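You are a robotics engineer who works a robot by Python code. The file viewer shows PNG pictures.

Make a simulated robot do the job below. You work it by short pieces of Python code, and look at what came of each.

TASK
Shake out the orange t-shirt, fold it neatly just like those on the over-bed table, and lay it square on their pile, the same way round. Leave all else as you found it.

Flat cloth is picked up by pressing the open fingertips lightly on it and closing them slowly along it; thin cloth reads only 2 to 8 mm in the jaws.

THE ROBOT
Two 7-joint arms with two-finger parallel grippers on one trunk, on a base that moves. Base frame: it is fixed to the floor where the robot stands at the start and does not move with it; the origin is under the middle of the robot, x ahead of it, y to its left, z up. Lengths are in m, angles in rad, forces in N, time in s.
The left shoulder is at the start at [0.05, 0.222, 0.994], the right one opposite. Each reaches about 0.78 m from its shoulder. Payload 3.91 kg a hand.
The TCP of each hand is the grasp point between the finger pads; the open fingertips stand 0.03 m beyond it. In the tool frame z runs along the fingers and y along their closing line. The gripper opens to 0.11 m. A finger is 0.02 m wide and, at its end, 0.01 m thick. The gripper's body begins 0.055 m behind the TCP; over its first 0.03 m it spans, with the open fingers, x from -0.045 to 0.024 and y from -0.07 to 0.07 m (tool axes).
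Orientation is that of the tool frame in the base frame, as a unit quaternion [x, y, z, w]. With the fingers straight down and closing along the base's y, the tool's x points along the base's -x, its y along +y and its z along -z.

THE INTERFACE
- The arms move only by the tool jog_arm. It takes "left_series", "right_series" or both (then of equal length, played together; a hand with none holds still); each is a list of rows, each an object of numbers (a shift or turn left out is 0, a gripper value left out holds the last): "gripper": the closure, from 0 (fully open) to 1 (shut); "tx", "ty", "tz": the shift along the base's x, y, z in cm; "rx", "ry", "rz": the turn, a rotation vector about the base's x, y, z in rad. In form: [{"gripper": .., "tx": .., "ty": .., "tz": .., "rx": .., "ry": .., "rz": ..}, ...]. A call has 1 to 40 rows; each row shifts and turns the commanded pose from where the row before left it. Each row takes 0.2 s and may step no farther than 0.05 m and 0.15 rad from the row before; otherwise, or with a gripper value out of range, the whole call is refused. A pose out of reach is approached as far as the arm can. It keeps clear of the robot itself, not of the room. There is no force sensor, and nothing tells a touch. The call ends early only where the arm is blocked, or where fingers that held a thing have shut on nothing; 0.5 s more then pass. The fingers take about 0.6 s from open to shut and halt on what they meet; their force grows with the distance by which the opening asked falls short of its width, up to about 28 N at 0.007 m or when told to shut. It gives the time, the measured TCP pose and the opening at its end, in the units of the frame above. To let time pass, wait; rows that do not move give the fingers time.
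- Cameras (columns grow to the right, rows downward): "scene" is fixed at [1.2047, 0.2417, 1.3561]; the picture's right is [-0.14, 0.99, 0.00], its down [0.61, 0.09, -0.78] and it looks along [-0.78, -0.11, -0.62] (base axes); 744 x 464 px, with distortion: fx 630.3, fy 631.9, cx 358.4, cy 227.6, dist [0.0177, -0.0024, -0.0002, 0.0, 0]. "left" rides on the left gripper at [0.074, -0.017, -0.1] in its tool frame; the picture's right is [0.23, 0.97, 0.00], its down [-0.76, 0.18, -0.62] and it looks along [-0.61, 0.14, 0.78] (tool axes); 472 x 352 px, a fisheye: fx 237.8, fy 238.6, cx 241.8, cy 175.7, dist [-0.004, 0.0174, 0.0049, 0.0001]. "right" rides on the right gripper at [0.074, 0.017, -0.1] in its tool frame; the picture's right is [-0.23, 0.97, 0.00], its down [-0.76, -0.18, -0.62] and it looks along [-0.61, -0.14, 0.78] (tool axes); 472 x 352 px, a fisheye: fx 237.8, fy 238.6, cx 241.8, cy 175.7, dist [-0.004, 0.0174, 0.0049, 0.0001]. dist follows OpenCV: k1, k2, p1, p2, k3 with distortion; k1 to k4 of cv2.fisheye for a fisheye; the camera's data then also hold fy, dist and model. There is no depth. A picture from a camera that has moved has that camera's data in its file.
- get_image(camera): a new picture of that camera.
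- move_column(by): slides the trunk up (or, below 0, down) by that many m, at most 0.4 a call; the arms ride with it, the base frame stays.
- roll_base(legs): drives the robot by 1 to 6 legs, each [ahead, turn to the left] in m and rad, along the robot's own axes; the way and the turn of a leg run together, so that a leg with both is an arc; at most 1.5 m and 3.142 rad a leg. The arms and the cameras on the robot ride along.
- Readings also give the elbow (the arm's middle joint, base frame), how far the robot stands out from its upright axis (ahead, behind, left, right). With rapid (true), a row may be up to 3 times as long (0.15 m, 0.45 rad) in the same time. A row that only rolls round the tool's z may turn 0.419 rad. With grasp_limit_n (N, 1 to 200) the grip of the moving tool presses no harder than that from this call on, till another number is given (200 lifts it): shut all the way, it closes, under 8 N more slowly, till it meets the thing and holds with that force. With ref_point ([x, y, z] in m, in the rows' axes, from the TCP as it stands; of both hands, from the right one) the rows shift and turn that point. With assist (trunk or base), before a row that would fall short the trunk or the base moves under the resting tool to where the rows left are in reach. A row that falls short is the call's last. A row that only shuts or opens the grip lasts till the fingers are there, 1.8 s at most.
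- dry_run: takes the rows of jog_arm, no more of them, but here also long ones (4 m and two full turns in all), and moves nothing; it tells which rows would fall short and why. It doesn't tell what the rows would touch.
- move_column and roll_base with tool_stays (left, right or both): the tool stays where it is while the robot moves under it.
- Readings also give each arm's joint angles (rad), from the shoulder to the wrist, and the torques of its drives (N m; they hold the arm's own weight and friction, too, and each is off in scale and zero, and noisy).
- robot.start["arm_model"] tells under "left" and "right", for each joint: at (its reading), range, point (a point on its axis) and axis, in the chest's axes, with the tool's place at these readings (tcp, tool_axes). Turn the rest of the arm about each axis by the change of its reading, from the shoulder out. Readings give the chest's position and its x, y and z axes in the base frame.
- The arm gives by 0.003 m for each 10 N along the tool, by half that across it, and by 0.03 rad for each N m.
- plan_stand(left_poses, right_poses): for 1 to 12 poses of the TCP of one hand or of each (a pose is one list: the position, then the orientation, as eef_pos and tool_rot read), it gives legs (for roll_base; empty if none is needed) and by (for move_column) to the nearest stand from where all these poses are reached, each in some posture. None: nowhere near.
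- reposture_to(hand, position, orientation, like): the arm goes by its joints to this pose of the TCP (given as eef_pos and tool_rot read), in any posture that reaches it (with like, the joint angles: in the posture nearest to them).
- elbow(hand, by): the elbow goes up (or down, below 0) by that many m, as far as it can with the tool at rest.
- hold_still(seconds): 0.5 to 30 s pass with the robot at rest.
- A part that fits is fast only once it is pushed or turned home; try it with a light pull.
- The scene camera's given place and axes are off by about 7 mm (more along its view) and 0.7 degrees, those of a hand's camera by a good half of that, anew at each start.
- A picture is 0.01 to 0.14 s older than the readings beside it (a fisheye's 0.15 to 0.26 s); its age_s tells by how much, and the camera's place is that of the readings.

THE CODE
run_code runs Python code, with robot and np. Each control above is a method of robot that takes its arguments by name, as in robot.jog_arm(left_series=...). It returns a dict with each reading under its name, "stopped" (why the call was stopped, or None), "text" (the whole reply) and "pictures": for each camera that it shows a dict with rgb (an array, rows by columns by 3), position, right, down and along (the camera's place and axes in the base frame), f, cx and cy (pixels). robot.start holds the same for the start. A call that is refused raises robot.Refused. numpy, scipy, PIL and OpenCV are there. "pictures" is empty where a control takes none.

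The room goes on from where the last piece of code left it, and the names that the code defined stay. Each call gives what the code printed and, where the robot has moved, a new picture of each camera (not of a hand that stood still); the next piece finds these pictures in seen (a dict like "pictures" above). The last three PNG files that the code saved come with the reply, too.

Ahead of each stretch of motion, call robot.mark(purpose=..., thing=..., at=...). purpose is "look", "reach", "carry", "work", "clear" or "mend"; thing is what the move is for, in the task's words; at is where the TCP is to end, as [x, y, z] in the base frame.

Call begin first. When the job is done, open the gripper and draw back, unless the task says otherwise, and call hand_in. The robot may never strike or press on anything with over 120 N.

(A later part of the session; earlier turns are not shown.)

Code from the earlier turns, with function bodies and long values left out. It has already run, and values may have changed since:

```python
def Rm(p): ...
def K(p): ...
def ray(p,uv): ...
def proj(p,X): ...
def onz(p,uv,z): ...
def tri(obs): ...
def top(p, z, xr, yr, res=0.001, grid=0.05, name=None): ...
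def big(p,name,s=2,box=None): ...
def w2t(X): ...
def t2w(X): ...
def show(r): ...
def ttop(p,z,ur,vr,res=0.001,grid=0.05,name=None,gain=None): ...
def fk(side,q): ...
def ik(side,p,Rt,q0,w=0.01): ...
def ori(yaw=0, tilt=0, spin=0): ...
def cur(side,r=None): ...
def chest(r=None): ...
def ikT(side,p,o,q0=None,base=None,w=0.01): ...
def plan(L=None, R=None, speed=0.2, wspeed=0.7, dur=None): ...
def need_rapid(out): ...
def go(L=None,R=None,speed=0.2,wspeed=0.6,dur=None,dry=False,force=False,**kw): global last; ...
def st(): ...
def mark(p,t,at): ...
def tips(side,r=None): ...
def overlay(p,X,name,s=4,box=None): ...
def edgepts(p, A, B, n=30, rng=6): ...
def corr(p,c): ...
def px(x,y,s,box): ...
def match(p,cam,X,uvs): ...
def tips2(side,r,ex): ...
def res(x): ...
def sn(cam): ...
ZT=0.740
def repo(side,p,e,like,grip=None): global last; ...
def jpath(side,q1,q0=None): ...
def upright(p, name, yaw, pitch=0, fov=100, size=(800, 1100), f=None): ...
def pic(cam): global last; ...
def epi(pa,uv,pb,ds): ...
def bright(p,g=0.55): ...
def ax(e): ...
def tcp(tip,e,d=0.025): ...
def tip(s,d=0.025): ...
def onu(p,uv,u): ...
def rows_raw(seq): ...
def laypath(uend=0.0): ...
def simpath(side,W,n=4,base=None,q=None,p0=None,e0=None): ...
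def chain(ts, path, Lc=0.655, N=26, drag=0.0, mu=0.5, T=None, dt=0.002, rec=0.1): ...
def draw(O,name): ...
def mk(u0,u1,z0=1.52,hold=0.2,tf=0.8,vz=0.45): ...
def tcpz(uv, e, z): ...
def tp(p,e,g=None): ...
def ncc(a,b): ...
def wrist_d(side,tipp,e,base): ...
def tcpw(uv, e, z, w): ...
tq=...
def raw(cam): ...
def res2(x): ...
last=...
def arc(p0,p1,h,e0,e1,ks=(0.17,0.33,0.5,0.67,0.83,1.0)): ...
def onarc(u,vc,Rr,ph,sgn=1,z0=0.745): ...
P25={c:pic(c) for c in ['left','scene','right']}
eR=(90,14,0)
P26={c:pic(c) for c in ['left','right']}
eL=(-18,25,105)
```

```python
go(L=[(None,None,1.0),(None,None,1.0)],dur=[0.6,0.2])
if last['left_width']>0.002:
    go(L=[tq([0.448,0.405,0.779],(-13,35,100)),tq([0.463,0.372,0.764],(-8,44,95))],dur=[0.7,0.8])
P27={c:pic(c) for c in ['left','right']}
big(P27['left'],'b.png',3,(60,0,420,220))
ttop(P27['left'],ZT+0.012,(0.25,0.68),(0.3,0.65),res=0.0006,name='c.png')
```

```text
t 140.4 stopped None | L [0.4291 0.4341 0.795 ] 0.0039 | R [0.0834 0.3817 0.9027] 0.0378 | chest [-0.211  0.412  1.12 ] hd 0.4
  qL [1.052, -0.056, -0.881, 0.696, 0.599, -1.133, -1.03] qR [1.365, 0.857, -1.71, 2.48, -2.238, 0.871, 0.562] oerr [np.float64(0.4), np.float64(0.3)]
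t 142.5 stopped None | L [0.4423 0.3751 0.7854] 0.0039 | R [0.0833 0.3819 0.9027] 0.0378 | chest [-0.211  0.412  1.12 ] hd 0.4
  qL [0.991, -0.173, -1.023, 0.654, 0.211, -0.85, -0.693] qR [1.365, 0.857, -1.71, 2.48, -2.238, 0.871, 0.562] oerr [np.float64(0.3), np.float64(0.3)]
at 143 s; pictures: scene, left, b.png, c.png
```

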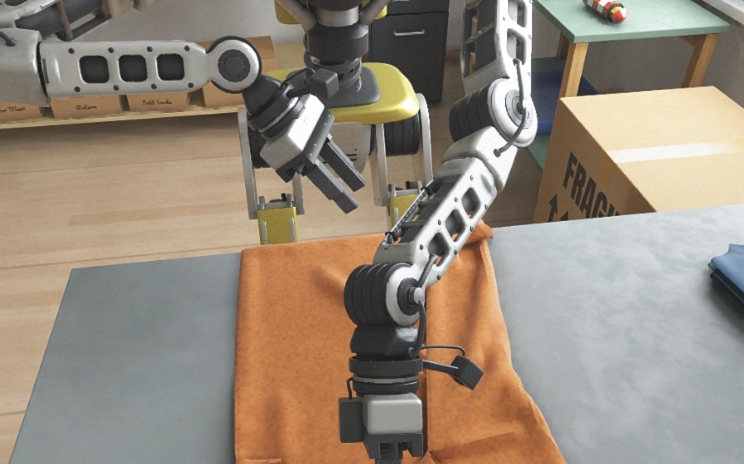

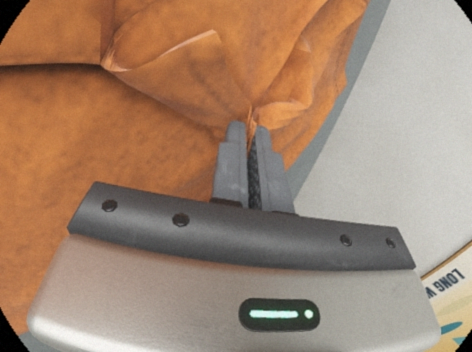

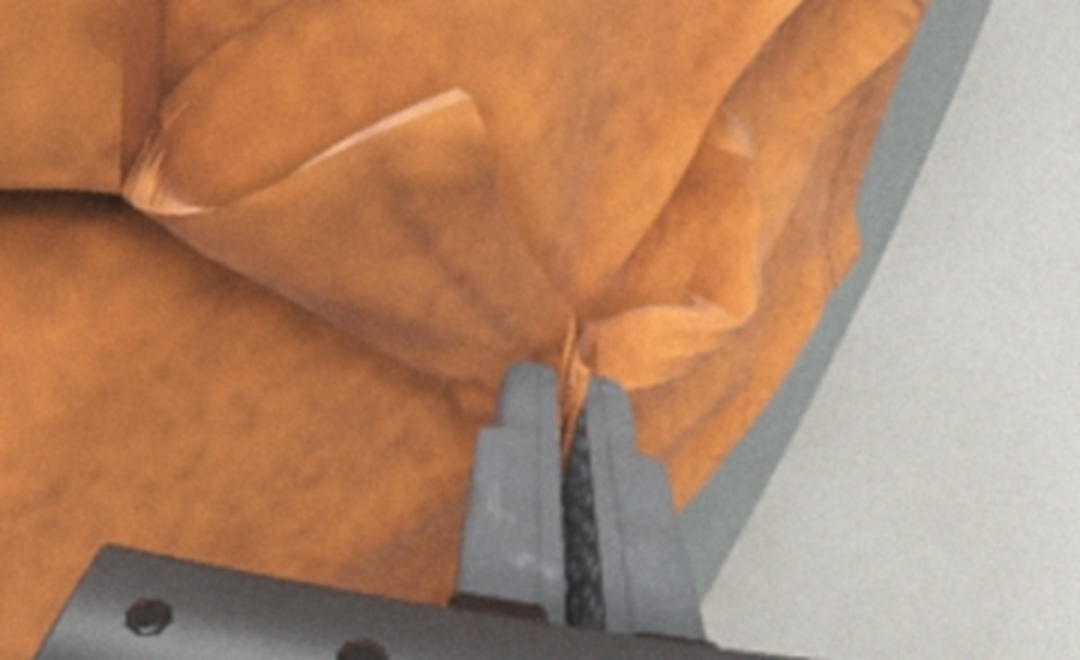

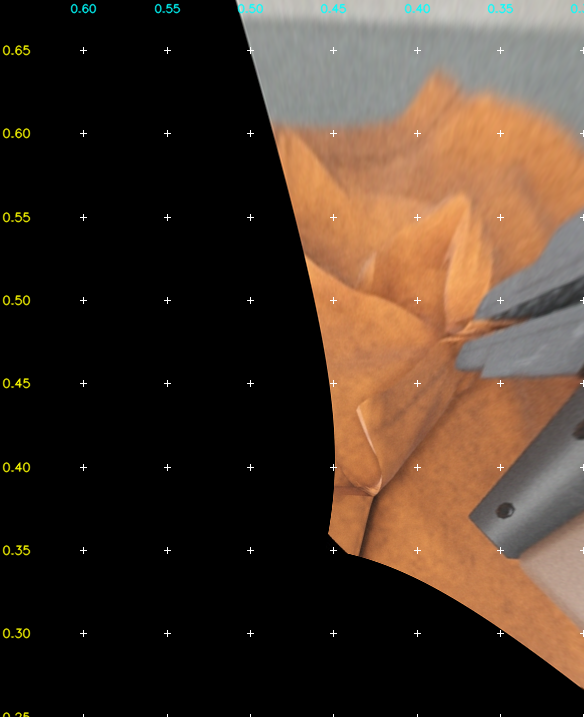

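```python
Lw=[tq([0.462,0.43,0.85],(-10,42,95)),tq([0.462,0.55,0.935],(-5,40,92)),tq([0.464,0.66,0.94],(0,40,90))]
mark('mend','orange t-shirt: lay the left flap over again, flat',Lw[-1][0])
go(L=Lw,dur=[0.8,0.9,0.8])
P28={c:pic(c) for c in ['left','right','scene']}
big(P28['left'],'a.png',2.5)
big(P28['right'],'b.png',2.5)
```

```text
t 145.6 stopped None | L [0.4453 0.6601 0.9633] 0.0039 | R [0.0834 0.3818 0.9027] 0.0378 | chest [-0.211  0.412  1.12 ] hd 0.3
  qL [1.087, 0.539, -0.754, 1.333, 0.675, -1.328, -1.089] qR [1.365, 0.857, -1.71, 2.48, -2.238, 0.871, 0.562] oerr [np.float64(0.3), np.float64(0.3)]
at 146 s; pictures: scene, left, a.png, b.png
```

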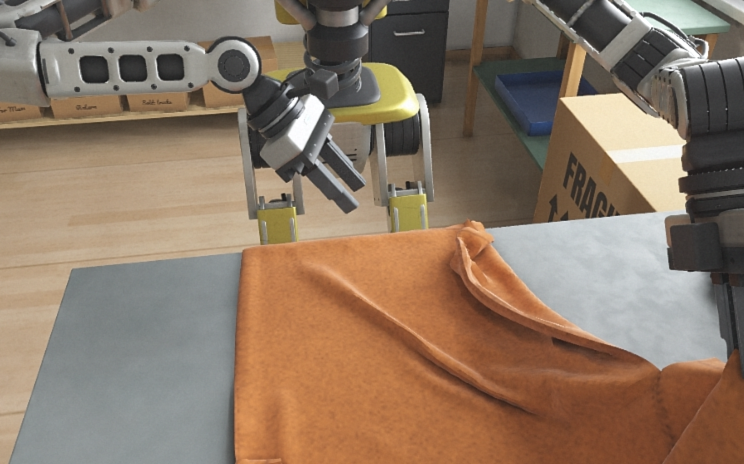

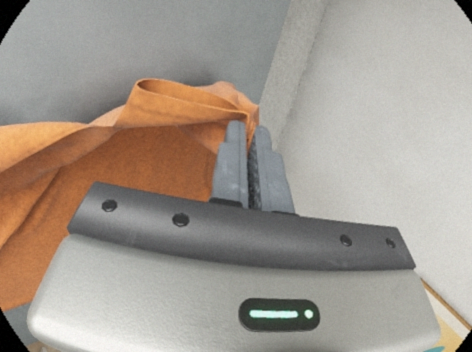

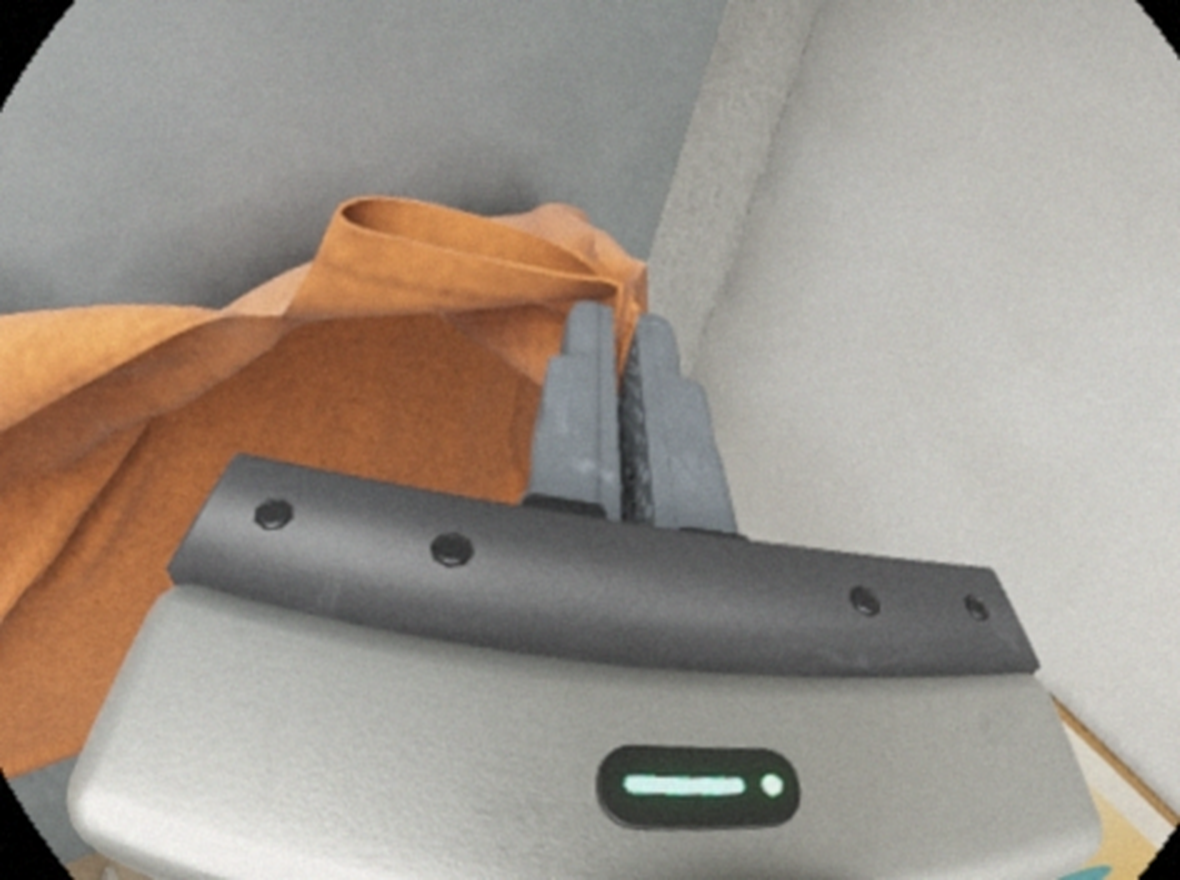

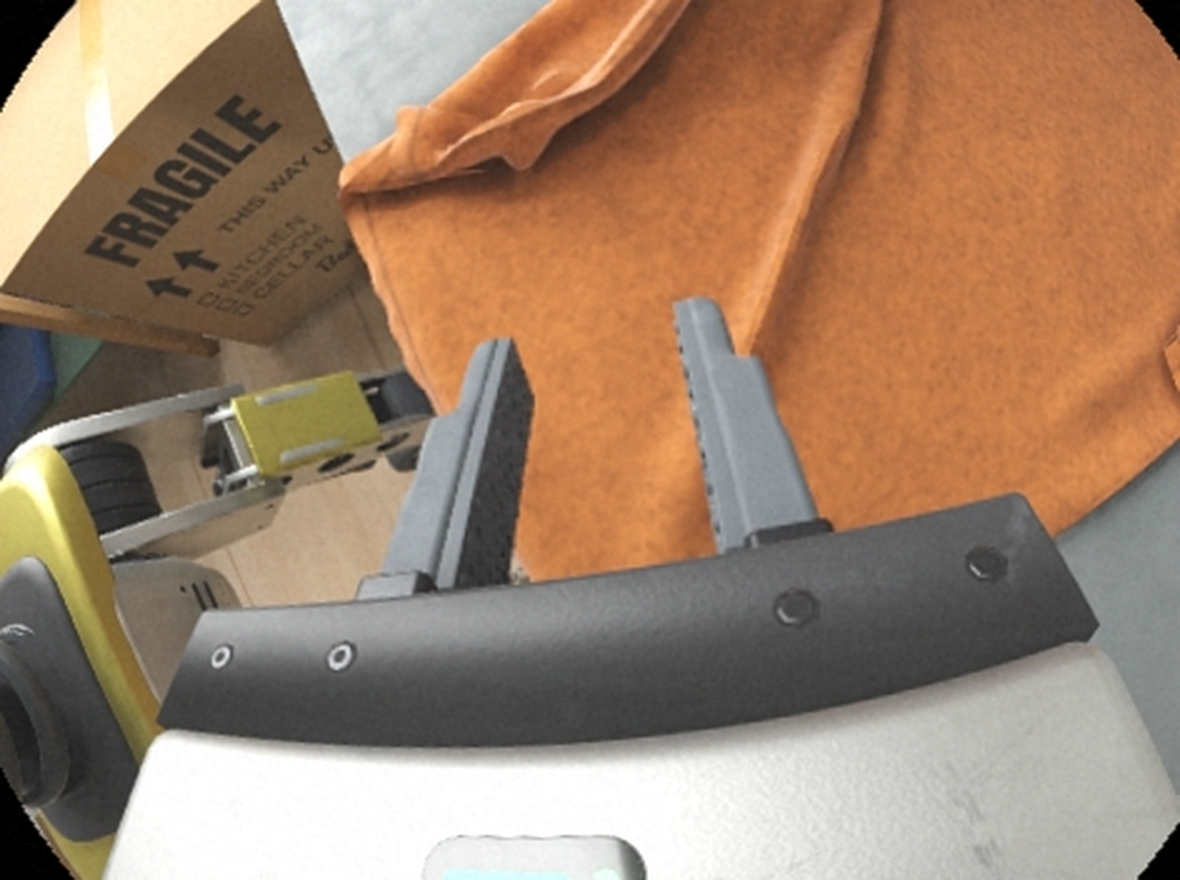

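```python
eR=(90,15,0)
mark('mend','left hem corner of the orange t-shirt',[0.04,0.6,0.79])
go(R=[tq([0.045,0.53,0.85],(85,25,0),0.62),tq([0.04,0.595,0.815],eR,0.62)],dur=[1.0,0.7])
P29={c:pic(c) for c in ['right','scene']}
big(P29['right'],'a.png',4,(130,40,400,230))
big(P29['scene'],'b.png',7,(420,200,580,340))
ttop(P29['right'],ZT+0.02,(-0.05,0.25),(0.48,0.68),res=0.0003,grid=0.02,name='c.png')
```

```text
t 148.4 stopped None | L [0.4454 0.6593 0.9634] 0.0039 | R [0.0398 0.5875 0.8431] 0.0409 | chest [-0.211  0.412  1.12 ] hd 0.3
  qL [1.087, 0.539, -0.756, 1.333, 0.674, -1.33, -1.087] qR [1.408, -0.188, -1.766, 1.717, -1.852, 1.194, 0.389] oerr [np.float64(0.2), np.float64(0.2)]
at 148 s; pictures: scene, right, a.png, b.png, c.png
```

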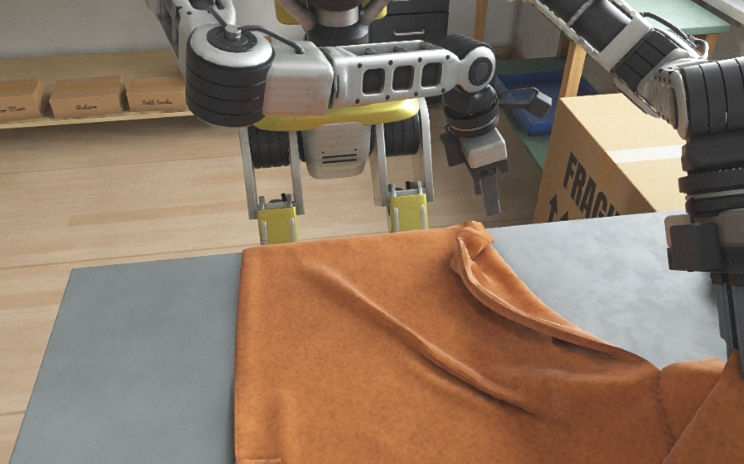

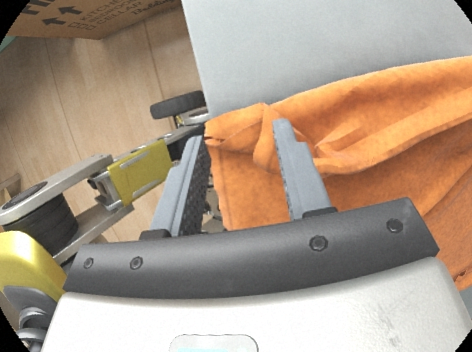

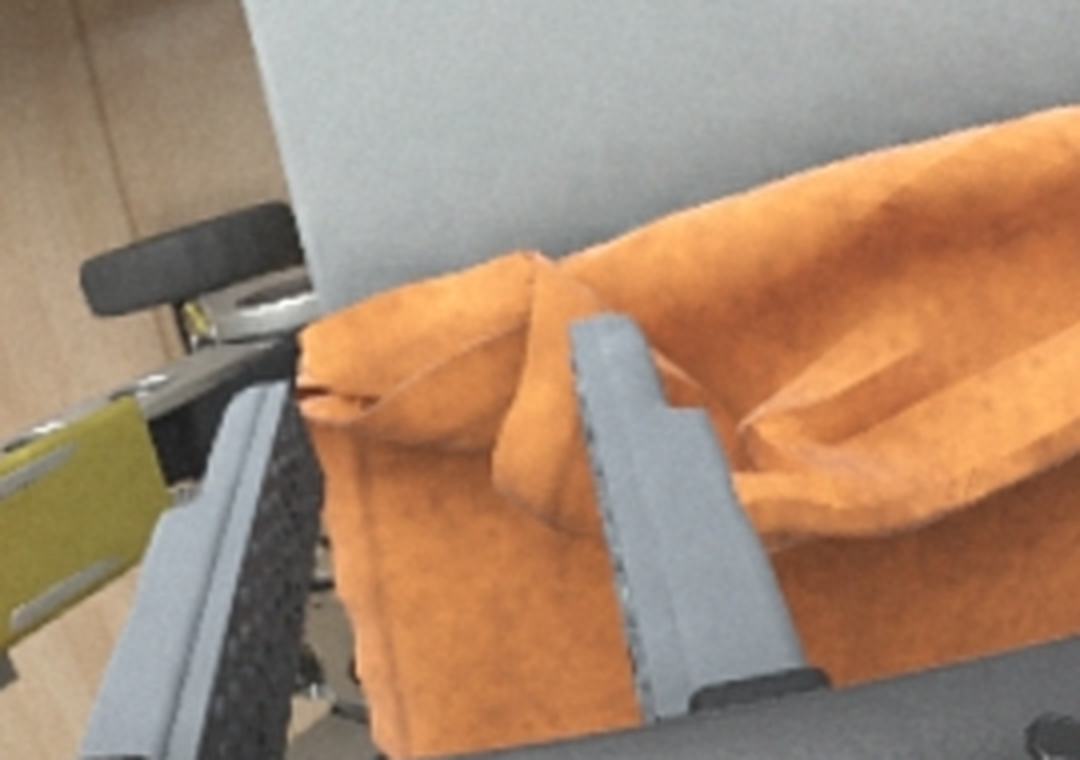

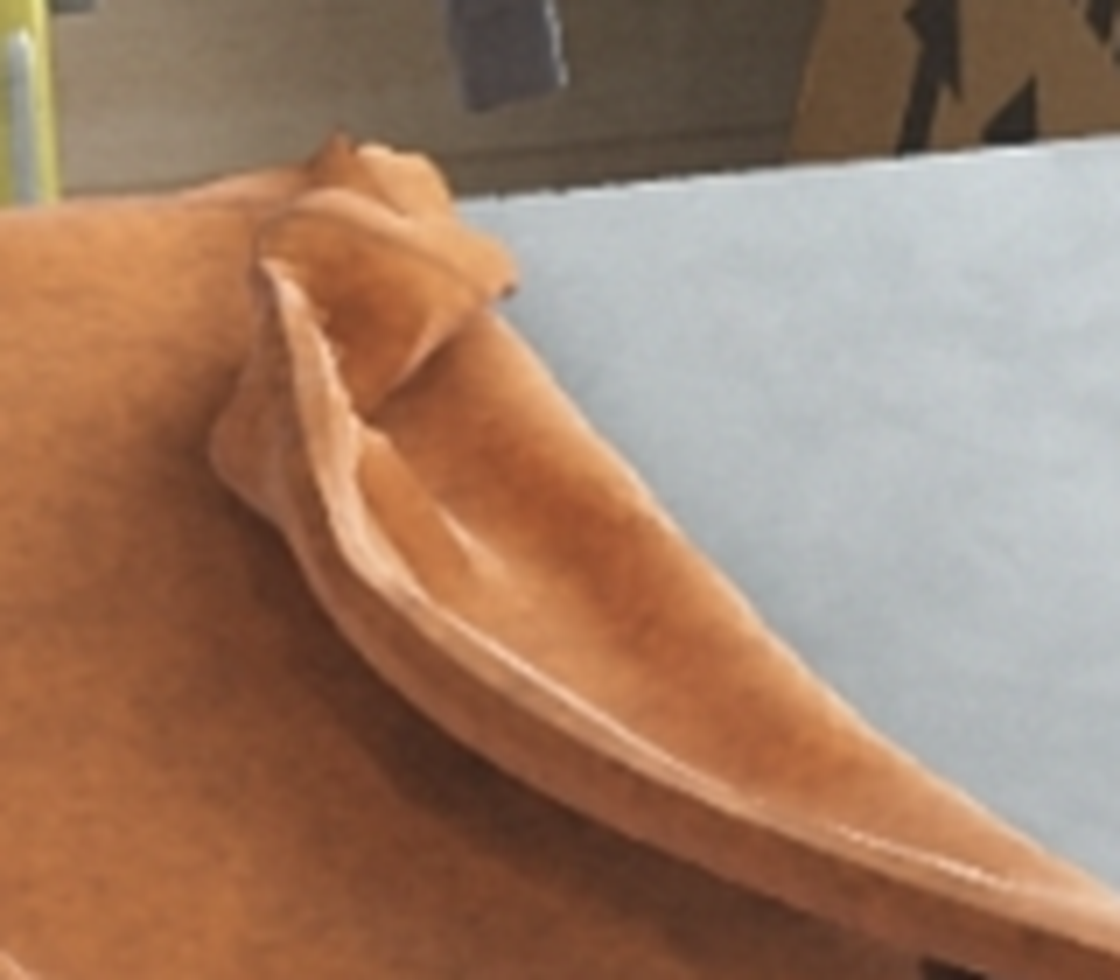

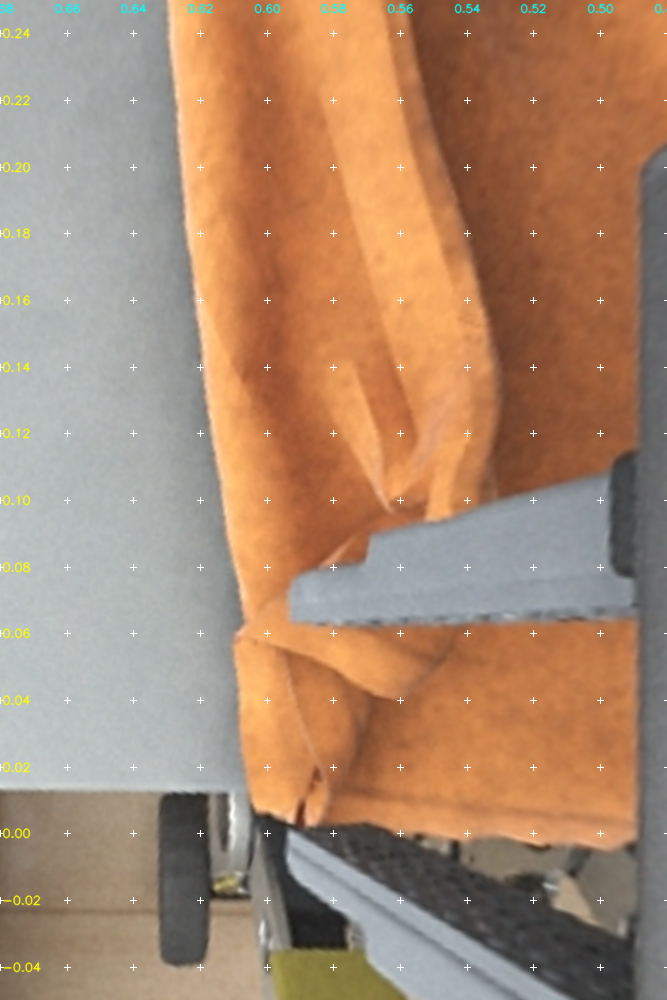

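```python
for n,a,b in [('corner',(535,255),(515,288)),('hemloop',(495,480),(300,200)),('foldend',(303,335),(440,165)),('crease',(742,425),(385,435))]:
    X,e=tri([(P29['right'],px(*a,4,(130,40))),(P29['scene'],px(*b,7,(420,200)))]); print(n,w2t(X).round(3),e)
for n,a,b in [('corner',(535,255),(405,108)),('foldend',(303,335),(343,168))]:
    X,e=tri([(P29['right'],px(*a,4,(130,40))),(P28['right'],px(*b,2.5,(0,0)))]); print(n,w2t(X).round(3),e)
big(P28['right'],'a.png',8,(125,10,265,100))
```

```text
corner [0.06  0.609 0.758] [array([-0., -0.]), array([-0., -0.])]
hemloop [0.042 0.566 0.774] [array([-0.3,  0.6]), array([0.3, 0.2])]
foldend [0.009 0.605 0.755] [array([ 1.6, -4.2]), array([-2.3, -1.2])]
crease [0.099 0.565 0.759] [array([ 1. , -2.6]), array([-1.7, -0.7])]
corner [0.06  0.609 0.762] [array([ 0.2, -0.1]), array([-0.1,  0.1])]
foldend [0.009 0.603 0.759] [array([ 1.9, -0.7]), array([-1. ,  0.7])]
at 148 s; pictures: a.png
```

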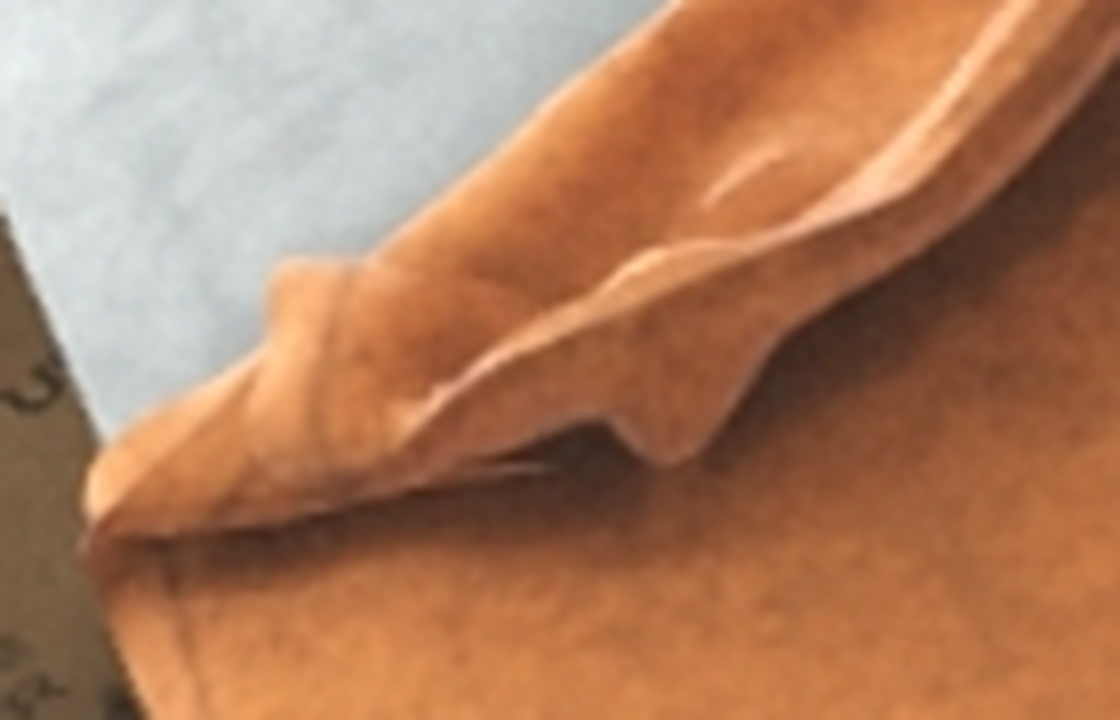

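```python
eR=(90,12,0)
ok=go(R=[tq([0.055,0.598,0.78],eR,0.66),tq([0.055,0.598,0.7605],eR,0.66),(None,None,1.0),(None,None,1.0)],dur=[0.5,0.5,0.7,0.3])
big(pic('right'),'a.png',3,(130,40,400,230))
if ok and 0.002<last['right_width']<0.008:
    Rw=[tq([0.045,0.62,0.79],(90,18,0)),tq([0.02,0.67,0.785],(90,28,0)),tq([0.003,0.699,0.756],(90,36,0))]
    Lw=[tq([0.462,0.70,0.91],(2,40,90)),tq([0.461,0.76,0.845],(5,38,90)),tq([0.461,0.788,0.79],(8,36,90))]
    go(L=Lw,R=Rw,dur=[0.6,0.7,0.8])
P30={c:pic(c) for c in ['right','scene','left']}
ttop(P30['scene'],ZT+0.005,(-0.1,0.45),(0.1,0.85),res=0.0007,name='b.png')
big(P30['right'],'c.png',3,(130,40,400,230))
```

```text
t 151.7 stopped None | L [0.4453 0.6595 0.9633] 0.0039 | R [0.0554 0.5918 0.7905] 0.0022 | chest [-0.211  0.412  1.12 ] hd 0.4
  qL [1.087, 0.539, -0.756, 1.333, 0.674, -1.33, -1.087] qR [1.326, -0.232, -1.857, 1.559, -1.881, 1.141, 0.311] oerr [np.float64(0.2), np.float64(0.3)]
t 154.4 stopped None | L [0.4436 0.7857 0.8146] 0.0039 | R [0.0032 0.6811 0.7808] 0.0022 | chest [-0.211  0.412  1.12 ] hd 0.4
  qL [0.902, 0.607, -0.723, 0.988, 0.71, -0.984, -1.241] qR [1.127, -0.314, -1.892, 1.513, -2.278, 0.817, 0.501] oerr [np.float64(0.2), np.float64(0.3)]
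at 155 s; pictures: scene, right, left, a.png, b.png, c.png
```

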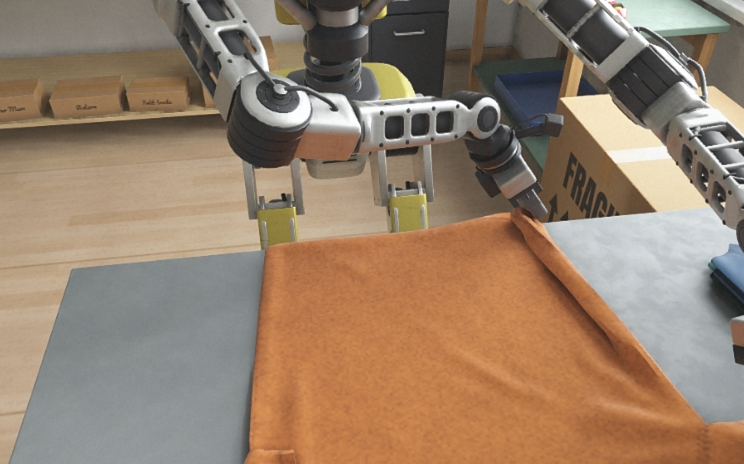

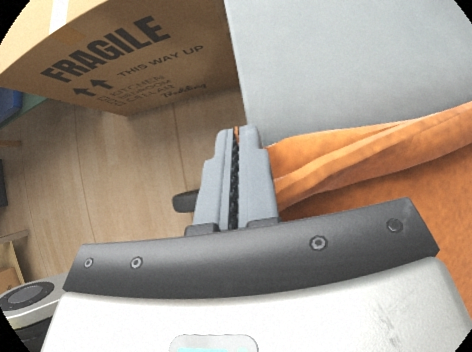

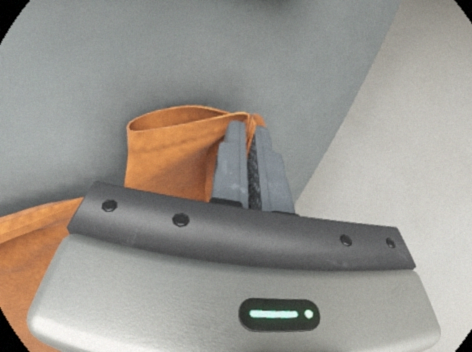

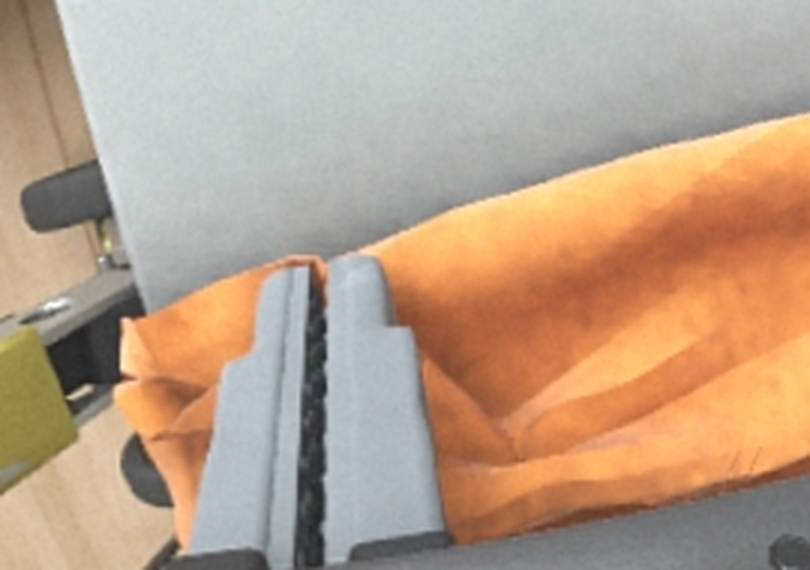

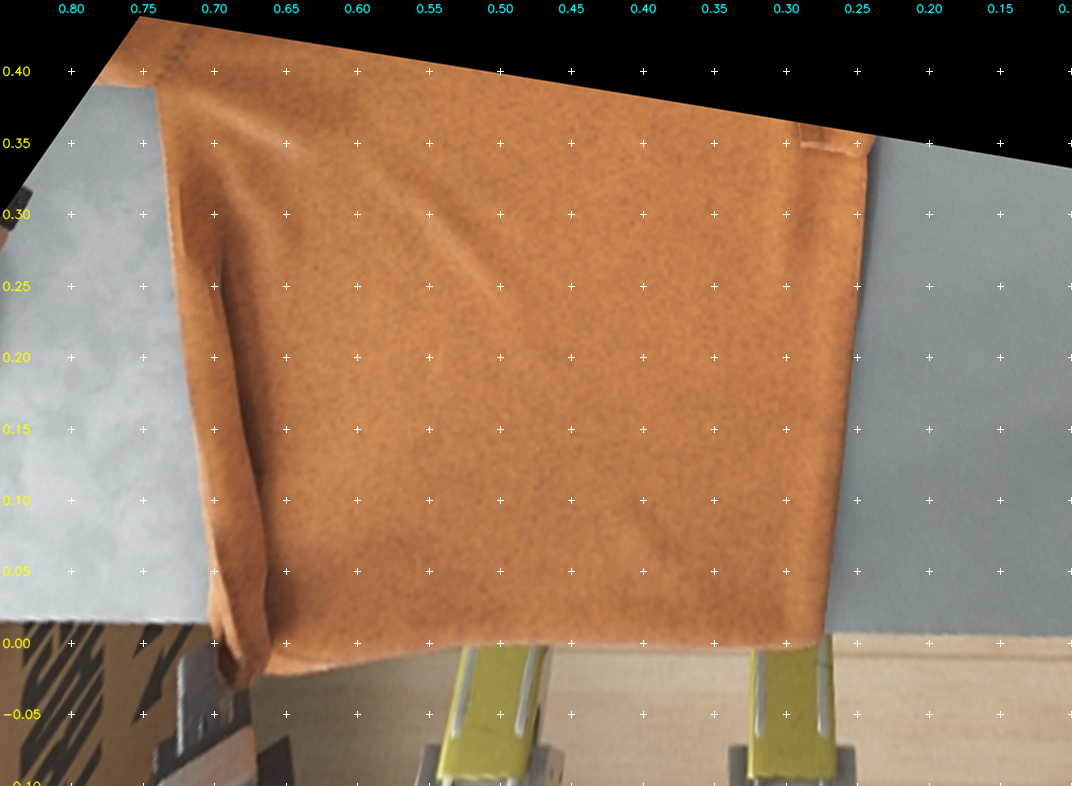

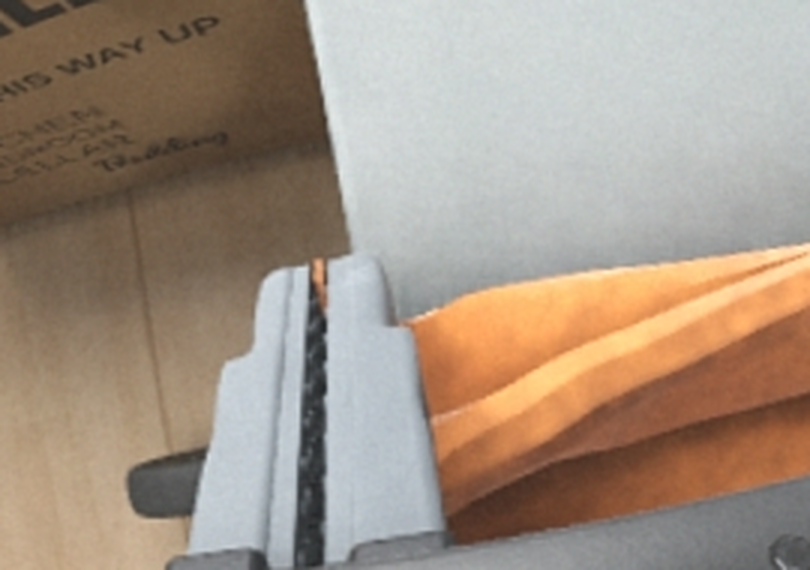

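```python
Rw=[tq([0.002,0.70,0.81],(90,48,0)),tq([0.0,0.69,0.865],(90,62,0))]
Lw=[tq([0.461,0.765,0.87],(5,38,90)),tq([0.461,0.705,0.925],(2,42,85))]
mark('mend','orange t-shirt: lift the left side to open its pleat',Rw[-1][0])
go(L=Lw,R=Rw,dur=[0.8,0.8])
P31={c:pic(c) for c in ['right','scene','left']}
big(P31['scene'],'b.png',3,(400,130,744,464))
big(P31['right'],'c.png',2.5)
```

```text
t 156.8 stopped None | L [0.4408 0.7041 0.9471] 0.0039 | R [-3.000e-04  6.639e-01  8.792e-01] 0.0022 | chest [-0.211  0.412  1.12 ] hd 0.4
  qL [1.026, 0.632, -0.735, 1.354, 0.688, -1.251, -1.187] qR [1.035, -0.042, -1.733, 1.881, -2.702, 0.651, 0.674] oerr [np.float64(0.4), np.float64(0.2)]
at 157 s; pictures: scene, right, left, b.png, c.png
```

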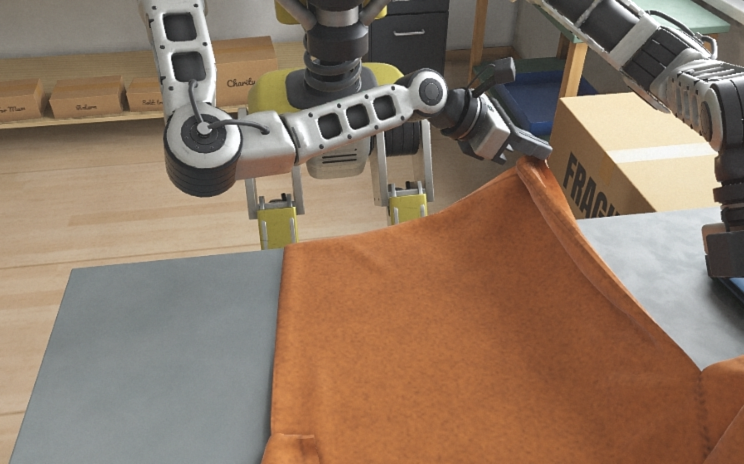

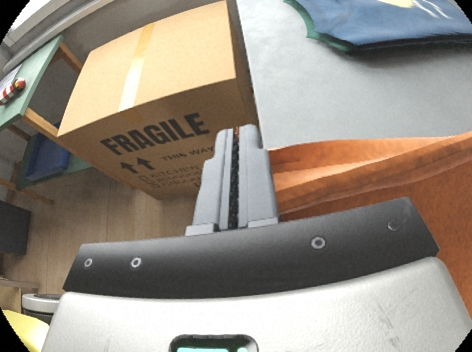

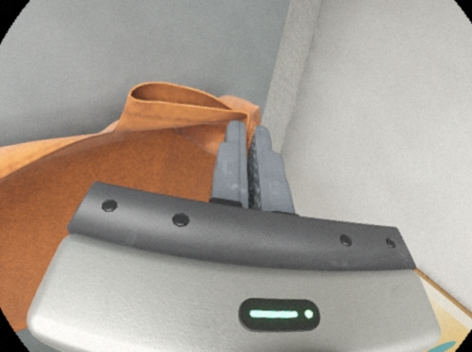

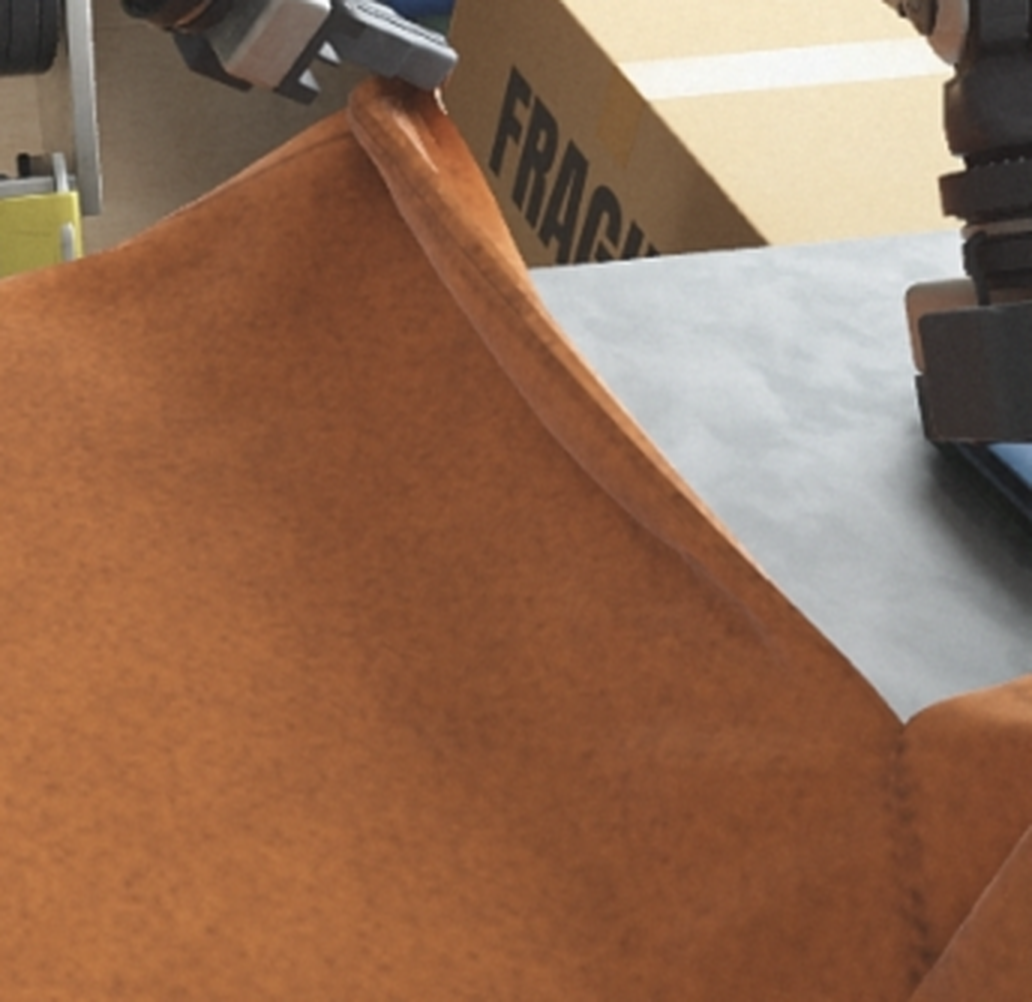

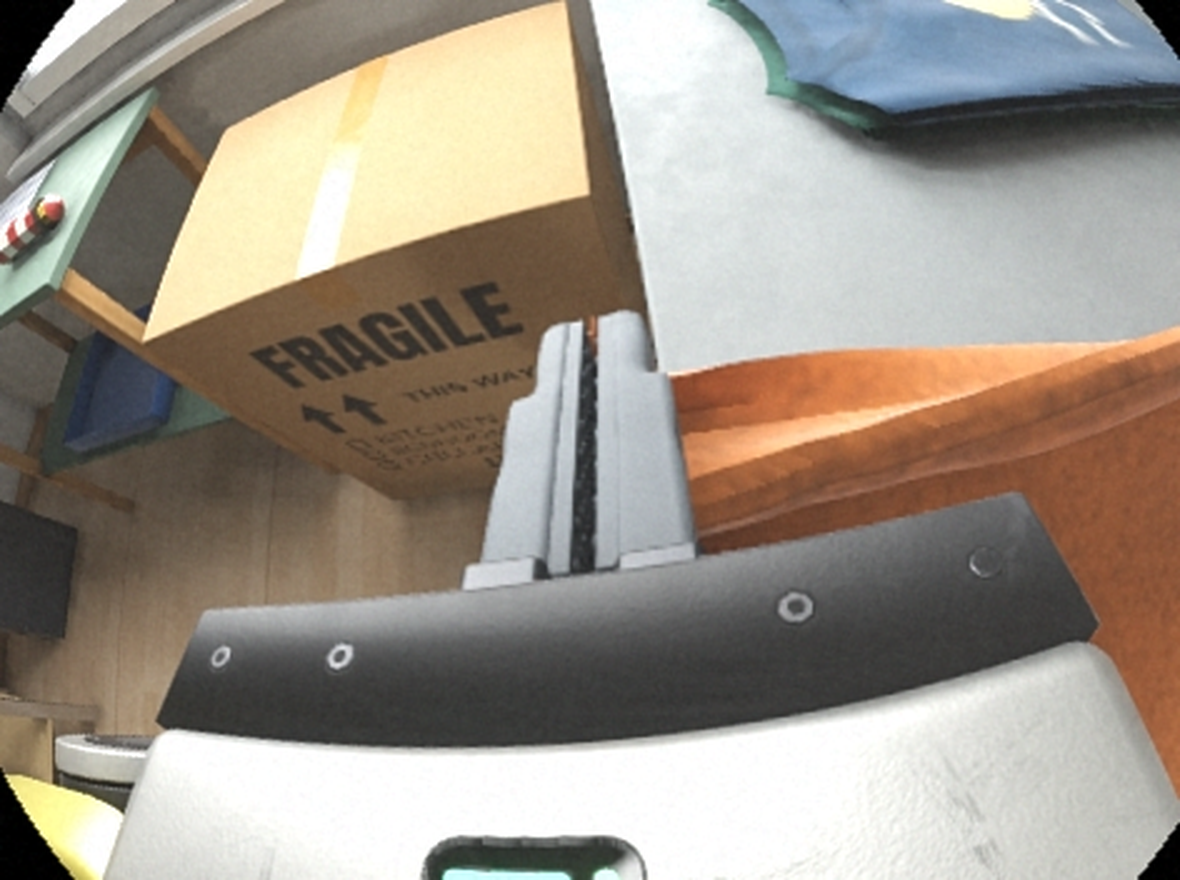

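```python
Rw=[tq([0.002,0.692,0.80],(90,45,0),1.0),tq([0.004,0.697,0.757],(90,36,0),1.0),(None,None,0.7),tq([0.004,0.68,0.80],(90,34,0),0.68),tq([0.05,0.58,0.86],(88,32,0),0.66)]
mark('clear','hem corner of the orange t-shirt',Rw[-1][0])
go(R=Rw,dur=[0.6,0.6,0.4,0.5,0.8])
P32={c:pic(c) for c in ['right','scene']}
ttop(P32['scene'],ZT+0.005,(-0.1,0.45),(0.2,0.85),res=0.0007,name='a.png')
big(P32['scene'],'b.png',6,(490,190,660,350))
big(P32['right'],'c.png',5,(130,0,400,150))
```

```text
t 160.8 stopped None | L [0.4408 0.7045 0.9472] 0.0039 | R [0.0492 0.5644 0.8849] 0.037 | chest [-0.211  0.412  1.121] hd 0.4
  qL [1.025, 0.634, -0.735, 1.353, 0.688, -1.25, -1.187] qR [1.422, 0.073, -1.723, 2.0, -2.033, 0.976, 0.501] oerr [np.float64(0.4), np.float64(0.5)]
at 161 s; pictures: scene, right, a.png, b.png, c.png
```

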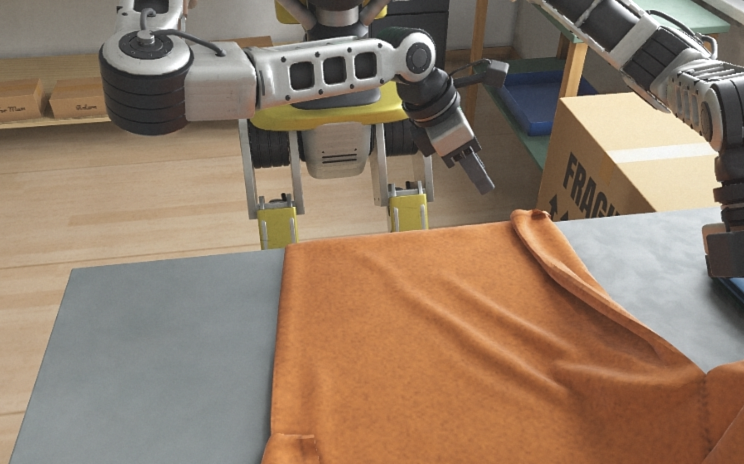

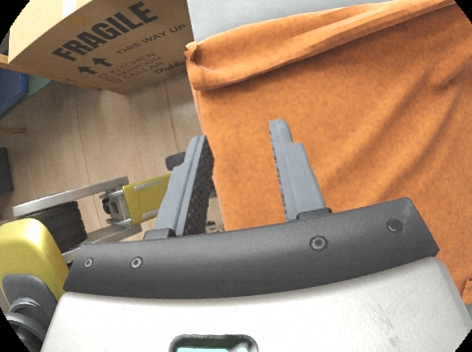

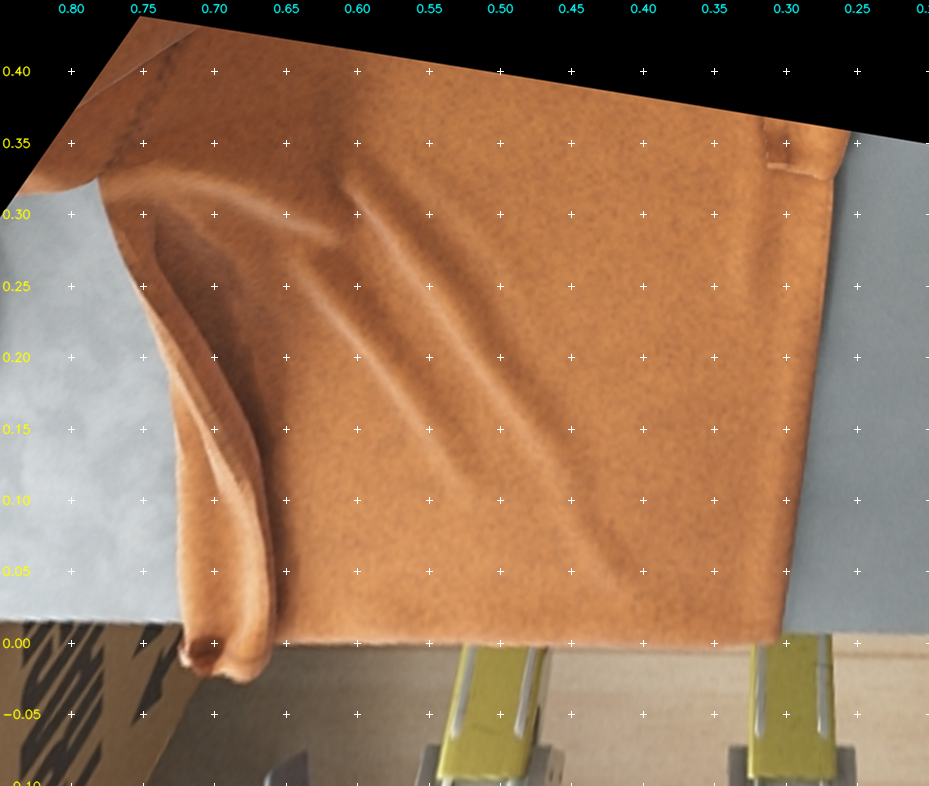

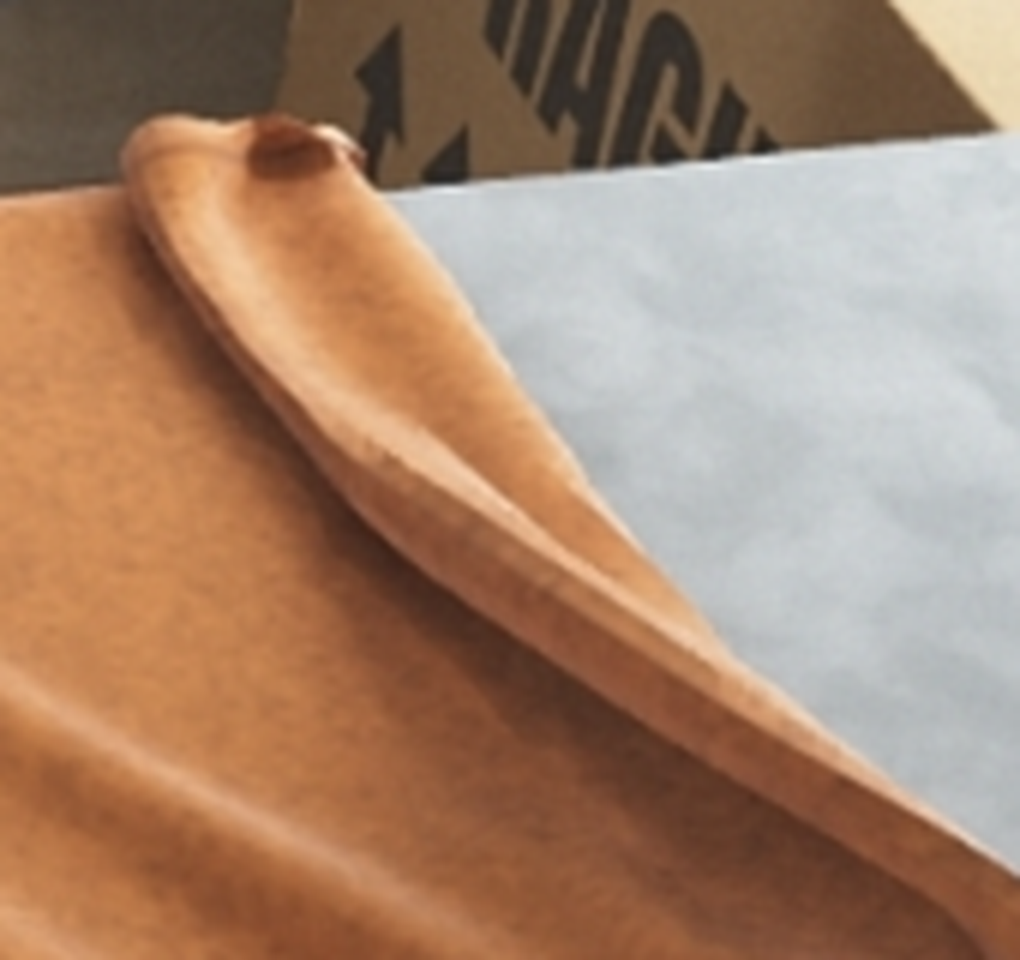

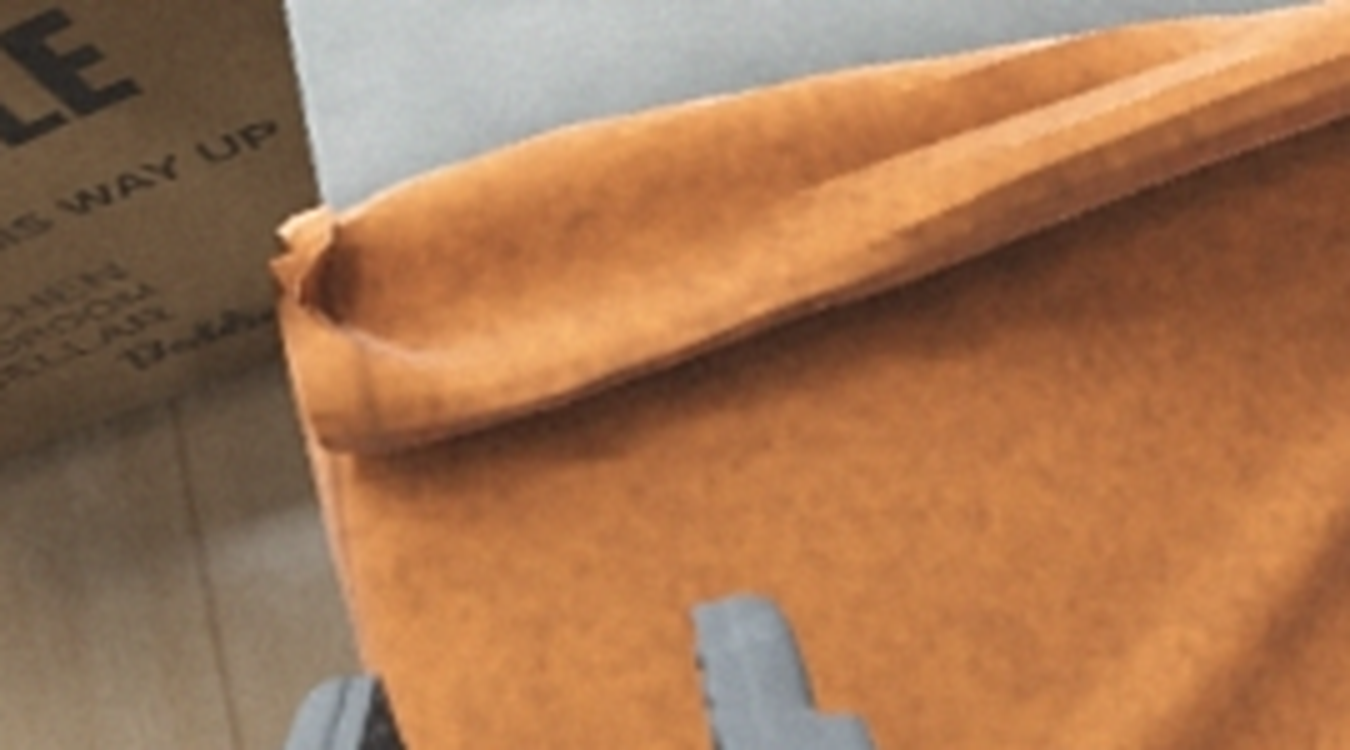

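```python
eR=(90,19,-90)
mark('reach','left side edge of the orange t-shirt, by the hem',tcp([0.04,0.668,0.752],eR,0.03))
go(R=[tq([0.045,0.655,0.80],eR,0.68)],wspeed=1.0)
P33={c:pic(c) for c in ['right','scene']}
big(P33['right'],'c.png',4,(100,0,400,220))
ttop(P33['right'],ZT+0.018,(-0.04,0.16),(0.58,0.78),res=0.0003,grid=0.02,name='a.png')
ttop(P32['right'],ZT+0.018,(-0.04,0.16),(0.58,0.78),res=0.0003,grid=0.02,name='b.png')
```

```text
t 162.9 stopped None | L [0.441  0.7043 0.947 ] 0.0039 | R [0.0451 0.6451 0.8283] 0.037 | chest [-0.211  0.412  1.121] hd 0.4
  qL [1.025, 0.632, -0.735, 1.353, 0.688, -1.25, -1.187] qR [1.131, -0.304, -1.616, 1.485, -2.065, 1.3, 1.801] oerr [np.float64(0.4), np.float64(0.4)]
at 163 s; pictures: scene, right, c.png, a.png, b.png
```

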